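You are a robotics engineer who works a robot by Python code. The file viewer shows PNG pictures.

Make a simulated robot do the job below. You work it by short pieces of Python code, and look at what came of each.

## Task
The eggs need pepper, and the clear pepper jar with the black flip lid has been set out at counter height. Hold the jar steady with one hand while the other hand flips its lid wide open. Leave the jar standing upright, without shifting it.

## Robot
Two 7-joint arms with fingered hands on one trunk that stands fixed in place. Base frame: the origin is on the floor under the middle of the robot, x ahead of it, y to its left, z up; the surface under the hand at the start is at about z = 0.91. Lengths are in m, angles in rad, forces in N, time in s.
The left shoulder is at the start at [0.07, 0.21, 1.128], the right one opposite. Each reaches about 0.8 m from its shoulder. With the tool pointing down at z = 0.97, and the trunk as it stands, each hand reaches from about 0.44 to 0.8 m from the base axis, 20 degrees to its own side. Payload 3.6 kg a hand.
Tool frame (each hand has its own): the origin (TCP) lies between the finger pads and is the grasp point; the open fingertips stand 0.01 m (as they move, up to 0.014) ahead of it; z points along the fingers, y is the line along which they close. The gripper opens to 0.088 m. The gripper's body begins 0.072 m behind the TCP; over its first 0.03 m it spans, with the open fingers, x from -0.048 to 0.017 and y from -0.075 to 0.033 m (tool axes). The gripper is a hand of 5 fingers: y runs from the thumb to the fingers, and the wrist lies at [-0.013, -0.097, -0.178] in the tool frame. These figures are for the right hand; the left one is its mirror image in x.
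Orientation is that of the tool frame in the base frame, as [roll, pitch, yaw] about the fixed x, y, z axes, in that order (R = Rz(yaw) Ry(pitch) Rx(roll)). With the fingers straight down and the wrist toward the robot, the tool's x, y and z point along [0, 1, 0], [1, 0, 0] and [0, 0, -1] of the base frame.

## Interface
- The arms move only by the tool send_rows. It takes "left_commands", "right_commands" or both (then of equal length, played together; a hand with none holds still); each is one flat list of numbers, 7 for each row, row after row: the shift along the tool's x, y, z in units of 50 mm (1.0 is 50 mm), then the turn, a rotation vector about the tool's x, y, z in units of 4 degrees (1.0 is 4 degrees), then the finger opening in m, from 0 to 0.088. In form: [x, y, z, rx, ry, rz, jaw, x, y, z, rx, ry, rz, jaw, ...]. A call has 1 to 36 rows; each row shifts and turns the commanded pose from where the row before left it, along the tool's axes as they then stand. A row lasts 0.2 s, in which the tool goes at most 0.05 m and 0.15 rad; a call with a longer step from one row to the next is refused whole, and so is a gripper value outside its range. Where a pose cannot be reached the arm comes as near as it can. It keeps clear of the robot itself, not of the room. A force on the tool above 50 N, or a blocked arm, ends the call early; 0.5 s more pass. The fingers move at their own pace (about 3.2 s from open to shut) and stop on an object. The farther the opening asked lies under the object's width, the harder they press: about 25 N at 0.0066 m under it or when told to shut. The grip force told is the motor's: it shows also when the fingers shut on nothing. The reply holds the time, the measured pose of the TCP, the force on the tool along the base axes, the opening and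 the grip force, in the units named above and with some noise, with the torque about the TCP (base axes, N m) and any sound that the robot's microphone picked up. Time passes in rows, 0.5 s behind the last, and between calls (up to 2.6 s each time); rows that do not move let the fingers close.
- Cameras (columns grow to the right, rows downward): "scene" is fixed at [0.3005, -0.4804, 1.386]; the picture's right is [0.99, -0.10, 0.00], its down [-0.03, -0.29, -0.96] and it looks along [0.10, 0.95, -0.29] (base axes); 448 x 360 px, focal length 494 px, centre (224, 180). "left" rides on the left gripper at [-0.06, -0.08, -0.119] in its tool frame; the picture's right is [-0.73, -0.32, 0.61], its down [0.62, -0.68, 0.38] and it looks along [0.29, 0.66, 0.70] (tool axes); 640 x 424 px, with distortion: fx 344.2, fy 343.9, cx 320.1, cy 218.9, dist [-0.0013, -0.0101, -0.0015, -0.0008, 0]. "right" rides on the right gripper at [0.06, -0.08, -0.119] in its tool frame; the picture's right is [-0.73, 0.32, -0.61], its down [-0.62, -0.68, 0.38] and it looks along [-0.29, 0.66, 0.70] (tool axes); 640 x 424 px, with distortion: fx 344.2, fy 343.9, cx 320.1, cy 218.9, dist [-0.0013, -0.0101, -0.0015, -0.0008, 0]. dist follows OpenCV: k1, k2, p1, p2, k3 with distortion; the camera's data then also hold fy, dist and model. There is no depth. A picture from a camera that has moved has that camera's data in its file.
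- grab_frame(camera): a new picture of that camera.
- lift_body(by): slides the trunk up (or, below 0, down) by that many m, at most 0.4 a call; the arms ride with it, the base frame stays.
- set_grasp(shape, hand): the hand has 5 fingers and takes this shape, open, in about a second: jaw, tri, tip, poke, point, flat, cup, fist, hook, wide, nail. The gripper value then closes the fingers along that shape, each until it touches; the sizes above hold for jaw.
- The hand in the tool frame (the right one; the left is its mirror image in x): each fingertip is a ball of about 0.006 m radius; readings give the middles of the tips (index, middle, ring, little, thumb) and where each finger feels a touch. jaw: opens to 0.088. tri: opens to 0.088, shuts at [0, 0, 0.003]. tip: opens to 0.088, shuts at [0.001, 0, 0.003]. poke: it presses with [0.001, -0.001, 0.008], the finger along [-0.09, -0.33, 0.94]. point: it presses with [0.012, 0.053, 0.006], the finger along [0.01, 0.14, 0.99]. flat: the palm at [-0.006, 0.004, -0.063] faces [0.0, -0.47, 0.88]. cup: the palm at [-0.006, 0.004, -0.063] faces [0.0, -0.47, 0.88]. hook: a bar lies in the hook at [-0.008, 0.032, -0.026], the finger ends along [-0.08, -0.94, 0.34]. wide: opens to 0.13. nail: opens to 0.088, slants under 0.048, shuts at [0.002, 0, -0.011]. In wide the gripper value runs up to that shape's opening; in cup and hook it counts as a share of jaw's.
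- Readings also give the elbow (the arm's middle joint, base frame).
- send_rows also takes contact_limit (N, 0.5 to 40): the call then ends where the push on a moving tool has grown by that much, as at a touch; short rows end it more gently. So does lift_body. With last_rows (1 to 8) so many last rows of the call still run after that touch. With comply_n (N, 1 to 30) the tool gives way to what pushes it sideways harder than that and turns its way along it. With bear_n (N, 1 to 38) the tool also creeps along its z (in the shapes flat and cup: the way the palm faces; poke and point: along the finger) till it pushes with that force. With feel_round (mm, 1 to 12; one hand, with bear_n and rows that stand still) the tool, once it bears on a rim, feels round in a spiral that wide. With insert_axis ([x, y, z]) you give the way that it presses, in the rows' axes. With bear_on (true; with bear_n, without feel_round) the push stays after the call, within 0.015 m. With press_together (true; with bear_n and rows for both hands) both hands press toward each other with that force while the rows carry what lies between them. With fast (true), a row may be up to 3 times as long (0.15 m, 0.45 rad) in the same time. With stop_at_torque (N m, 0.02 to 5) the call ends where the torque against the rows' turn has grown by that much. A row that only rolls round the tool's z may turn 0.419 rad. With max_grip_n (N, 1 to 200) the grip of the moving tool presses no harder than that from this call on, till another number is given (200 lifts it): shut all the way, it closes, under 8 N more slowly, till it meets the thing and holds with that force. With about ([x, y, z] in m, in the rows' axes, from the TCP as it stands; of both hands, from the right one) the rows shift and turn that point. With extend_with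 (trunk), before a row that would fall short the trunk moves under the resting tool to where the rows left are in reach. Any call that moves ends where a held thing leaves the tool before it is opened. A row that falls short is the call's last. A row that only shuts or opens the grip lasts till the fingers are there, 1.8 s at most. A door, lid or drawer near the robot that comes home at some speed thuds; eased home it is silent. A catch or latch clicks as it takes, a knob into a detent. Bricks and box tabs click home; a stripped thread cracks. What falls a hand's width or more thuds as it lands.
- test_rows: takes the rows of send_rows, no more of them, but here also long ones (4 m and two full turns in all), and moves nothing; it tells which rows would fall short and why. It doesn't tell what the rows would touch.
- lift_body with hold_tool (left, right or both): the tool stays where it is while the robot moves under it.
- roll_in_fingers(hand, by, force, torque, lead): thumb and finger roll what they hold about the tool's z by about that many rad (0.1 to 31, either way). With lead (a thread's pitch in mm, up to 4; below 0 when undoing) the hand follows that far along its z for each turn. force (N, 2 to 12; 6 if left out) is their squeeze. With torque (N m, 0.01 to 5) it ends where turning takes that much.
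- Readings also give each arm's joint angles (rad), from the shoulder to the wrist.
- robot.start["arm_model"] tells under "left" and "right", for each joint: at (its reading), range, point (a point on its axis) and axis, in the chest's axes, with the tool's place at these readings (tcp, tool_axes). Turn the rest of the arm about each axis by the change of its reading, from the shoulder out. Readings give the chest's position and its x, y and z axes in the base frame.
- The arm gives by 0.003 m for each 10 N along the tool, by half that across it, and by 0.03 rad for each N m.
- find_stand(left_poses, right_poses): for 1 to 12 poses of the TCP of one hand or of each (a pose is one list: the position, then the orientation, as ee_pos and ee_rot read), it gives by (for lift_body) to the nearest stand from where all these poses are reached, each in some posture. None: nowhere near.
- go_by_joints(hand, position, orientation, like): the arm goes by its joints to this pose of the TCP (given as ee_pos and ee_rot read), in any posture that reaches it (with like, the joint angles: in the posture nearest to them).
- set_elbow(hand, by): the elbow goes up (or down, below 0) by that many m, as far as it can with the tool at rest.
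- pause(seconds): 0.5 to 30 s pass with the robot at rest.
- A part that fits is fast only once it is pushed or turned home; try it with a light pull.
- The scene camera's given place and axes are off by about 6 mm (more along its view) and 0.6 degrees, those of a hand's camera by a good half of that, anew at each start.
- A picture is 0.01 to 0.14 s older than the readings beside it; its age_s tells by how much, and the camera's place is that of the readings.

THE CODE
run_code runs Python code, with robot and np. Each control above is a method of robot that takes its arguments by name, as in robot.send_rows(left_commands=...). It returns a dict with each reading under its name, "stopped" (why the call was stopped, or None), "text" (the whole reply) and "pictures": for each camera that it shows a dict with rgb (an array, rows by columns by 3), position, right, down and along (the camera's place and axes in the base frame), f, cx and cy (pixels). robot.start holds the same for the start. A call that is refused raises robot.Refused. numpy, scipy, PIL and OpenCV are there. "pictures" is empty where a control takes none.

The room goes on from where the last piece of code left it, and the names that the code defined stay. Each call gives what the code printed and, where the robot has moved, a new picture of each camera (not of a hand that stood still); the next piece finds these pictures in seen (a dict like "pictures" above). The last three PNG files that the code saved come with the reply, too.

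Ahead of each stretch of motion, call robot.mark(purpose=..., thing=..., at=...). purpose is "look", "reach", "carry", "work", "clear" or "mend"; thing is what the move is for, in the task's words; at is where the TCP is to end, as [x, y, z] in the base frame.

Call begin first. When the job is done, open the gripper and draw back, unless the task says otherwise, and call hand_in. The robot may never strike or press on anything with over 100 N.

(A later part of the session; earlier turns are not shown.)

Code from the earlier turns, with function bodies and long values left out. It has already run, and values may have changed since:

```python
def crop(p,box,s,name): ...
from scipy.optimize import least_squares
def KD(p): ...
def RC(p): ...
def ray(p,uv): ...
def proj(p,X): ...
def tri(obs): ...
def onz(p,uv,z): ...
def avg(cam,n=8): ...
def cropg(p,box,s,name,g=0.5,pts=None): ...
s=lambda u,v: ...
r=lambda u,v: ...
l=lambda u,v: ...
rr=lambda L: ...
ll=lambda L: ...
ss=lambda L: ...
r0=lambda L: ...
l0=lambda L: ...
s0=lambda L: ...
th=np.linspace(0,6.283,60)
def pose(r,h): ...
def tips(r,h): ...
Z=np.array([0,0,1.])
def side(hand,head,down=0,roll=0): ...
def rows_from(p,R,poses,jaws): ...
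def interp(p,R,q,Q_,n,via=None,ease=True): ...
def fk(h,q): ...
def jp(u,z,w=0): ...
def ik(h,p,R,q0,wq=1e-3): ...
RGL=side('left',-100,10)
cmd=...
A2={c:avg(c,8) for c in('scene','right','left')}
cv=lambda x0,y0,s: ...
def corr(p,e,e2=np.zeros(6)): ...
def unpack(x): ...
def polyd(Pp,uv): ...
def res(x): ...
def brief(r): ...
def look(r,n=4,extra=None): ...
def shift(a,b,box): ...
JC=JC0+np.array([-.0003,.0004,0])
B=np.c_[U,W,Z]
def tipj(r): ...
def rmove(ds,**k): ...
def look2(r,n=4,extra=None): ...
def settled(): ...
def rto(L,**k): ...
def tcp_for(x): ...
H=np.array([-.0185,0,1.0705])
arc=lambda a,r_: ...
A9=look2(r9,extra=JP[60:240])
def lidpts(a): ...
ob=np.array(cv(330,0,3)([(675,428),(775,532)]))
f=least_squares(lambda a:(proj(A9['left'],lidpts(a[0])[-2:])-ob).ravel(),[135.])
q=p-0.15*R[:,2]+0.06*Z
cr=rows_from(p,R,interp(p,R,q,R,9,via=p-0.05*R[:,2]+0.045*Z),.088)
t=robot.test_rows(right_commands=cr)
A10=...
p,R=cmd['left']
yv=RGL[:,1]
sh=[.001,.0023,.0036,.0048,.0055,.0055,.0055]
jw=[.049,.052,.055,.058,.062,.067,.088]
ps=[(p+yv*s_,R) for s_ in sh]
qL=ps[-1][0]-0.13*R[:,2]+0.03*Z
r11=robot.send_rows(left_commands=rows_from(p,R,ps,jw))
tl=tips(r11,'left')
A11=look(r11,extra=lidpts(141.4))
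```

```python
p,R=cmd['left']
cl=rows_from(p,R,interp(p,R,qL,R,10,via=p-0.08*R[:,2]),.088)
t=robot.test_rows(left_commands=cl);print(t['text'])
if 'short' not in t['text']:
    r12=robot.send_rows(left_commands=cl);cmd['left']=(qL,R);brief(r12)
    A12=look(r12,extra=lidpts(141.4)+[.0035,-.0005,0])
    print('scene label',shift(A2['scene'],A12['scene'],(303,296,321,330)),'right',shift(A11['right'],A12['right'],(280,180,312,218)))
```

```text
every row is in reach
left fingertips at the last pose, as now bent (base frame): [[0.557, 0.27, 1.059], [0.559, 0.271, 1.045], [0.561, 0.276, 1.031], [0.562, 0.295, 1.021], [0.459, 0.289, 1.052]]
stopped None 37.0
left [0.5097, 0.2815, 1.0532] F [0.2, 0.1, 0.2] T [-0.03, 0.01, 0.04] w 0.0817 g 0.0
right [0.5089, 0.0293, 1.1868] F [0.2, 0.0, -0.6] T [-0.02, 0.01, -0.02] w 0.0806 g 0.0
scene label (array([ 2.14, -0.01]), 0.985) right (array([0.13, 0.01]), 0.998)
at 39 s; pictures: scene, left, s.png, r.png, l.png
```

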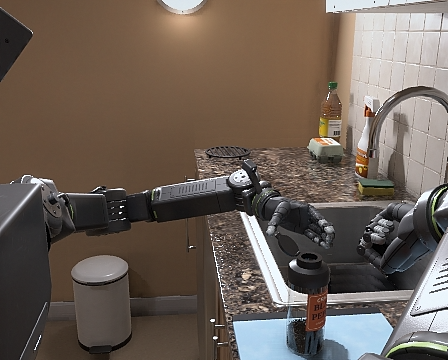

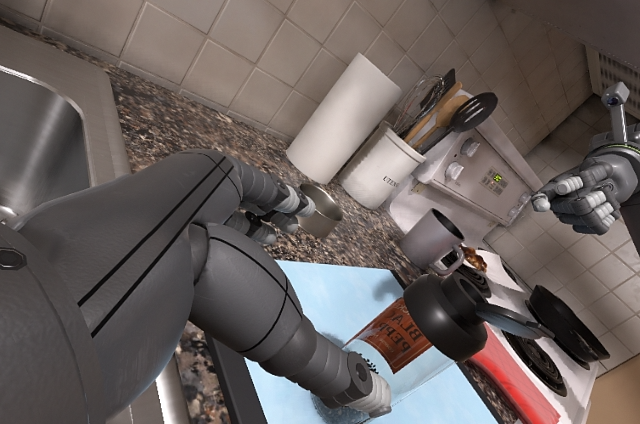

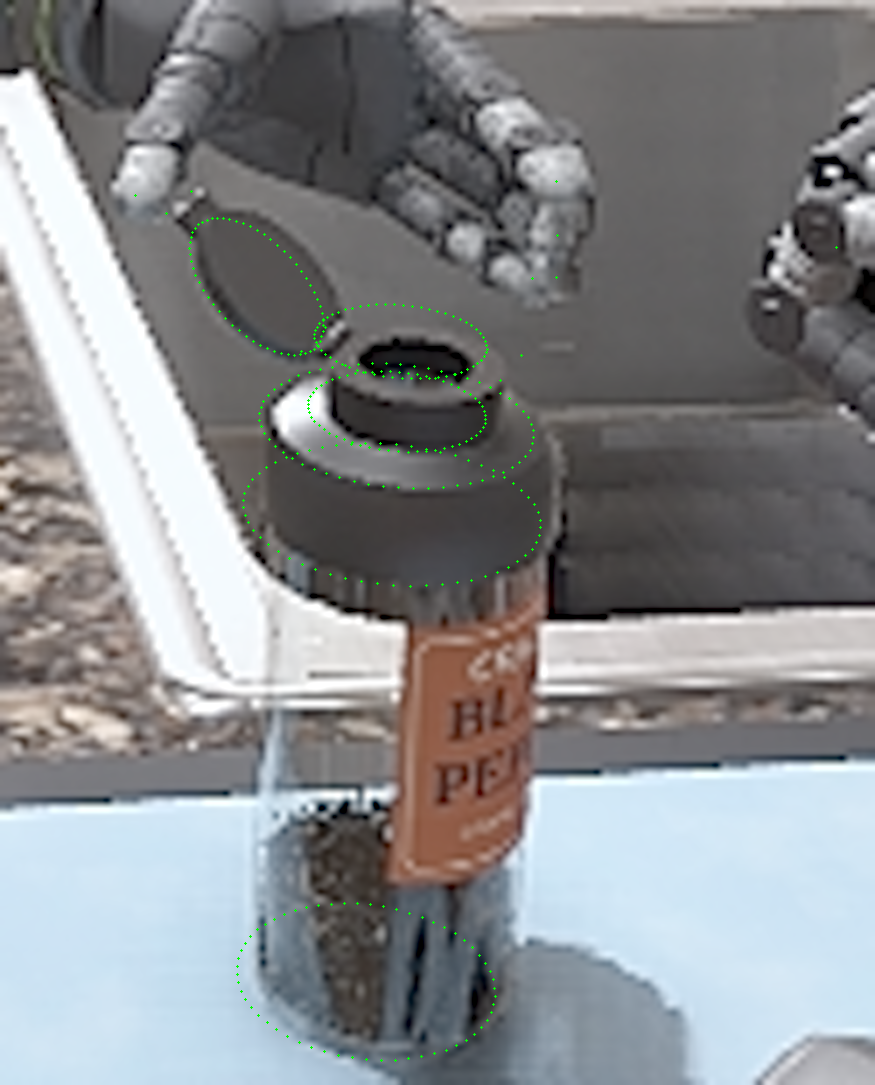

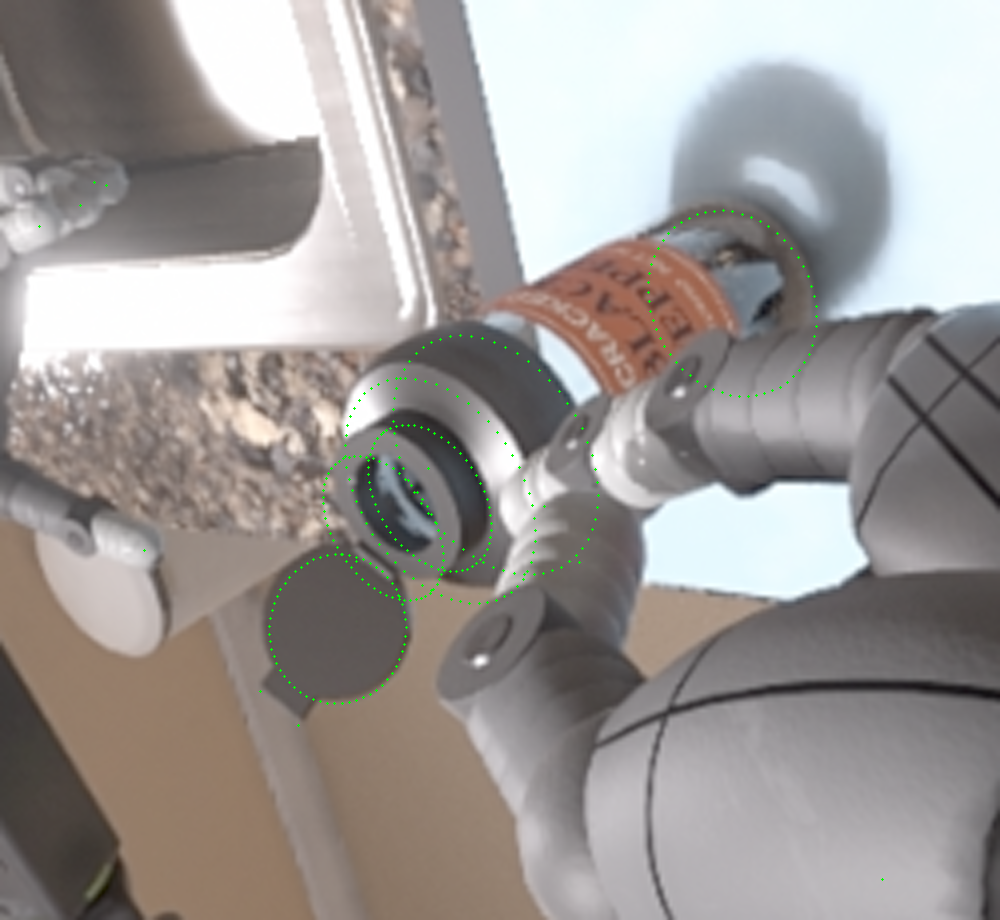

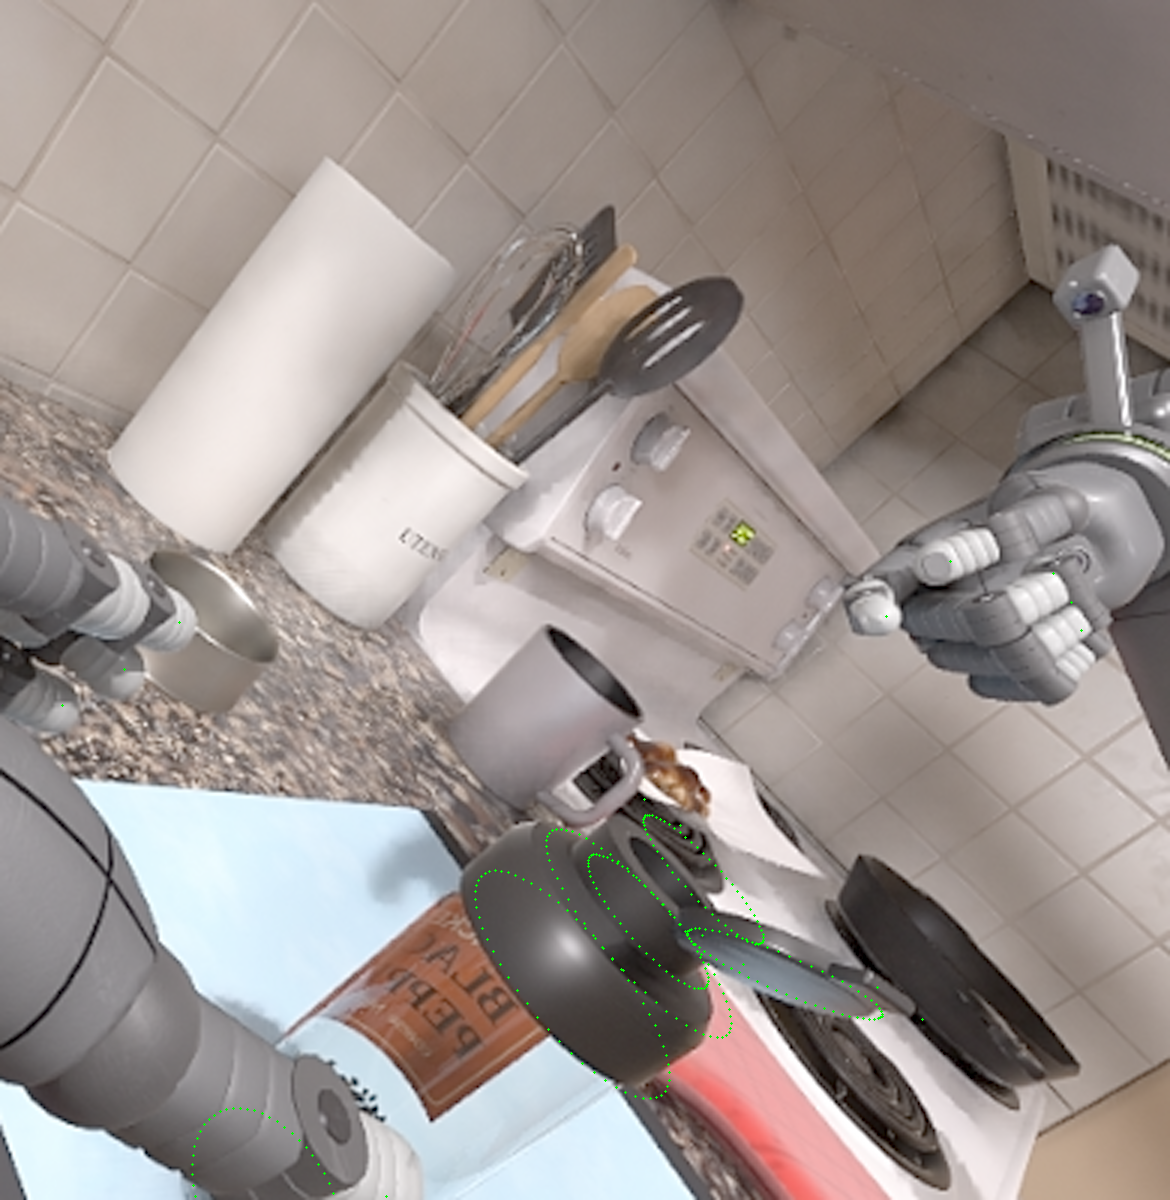

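Request:
hand_in()

```text
Handed in.
```

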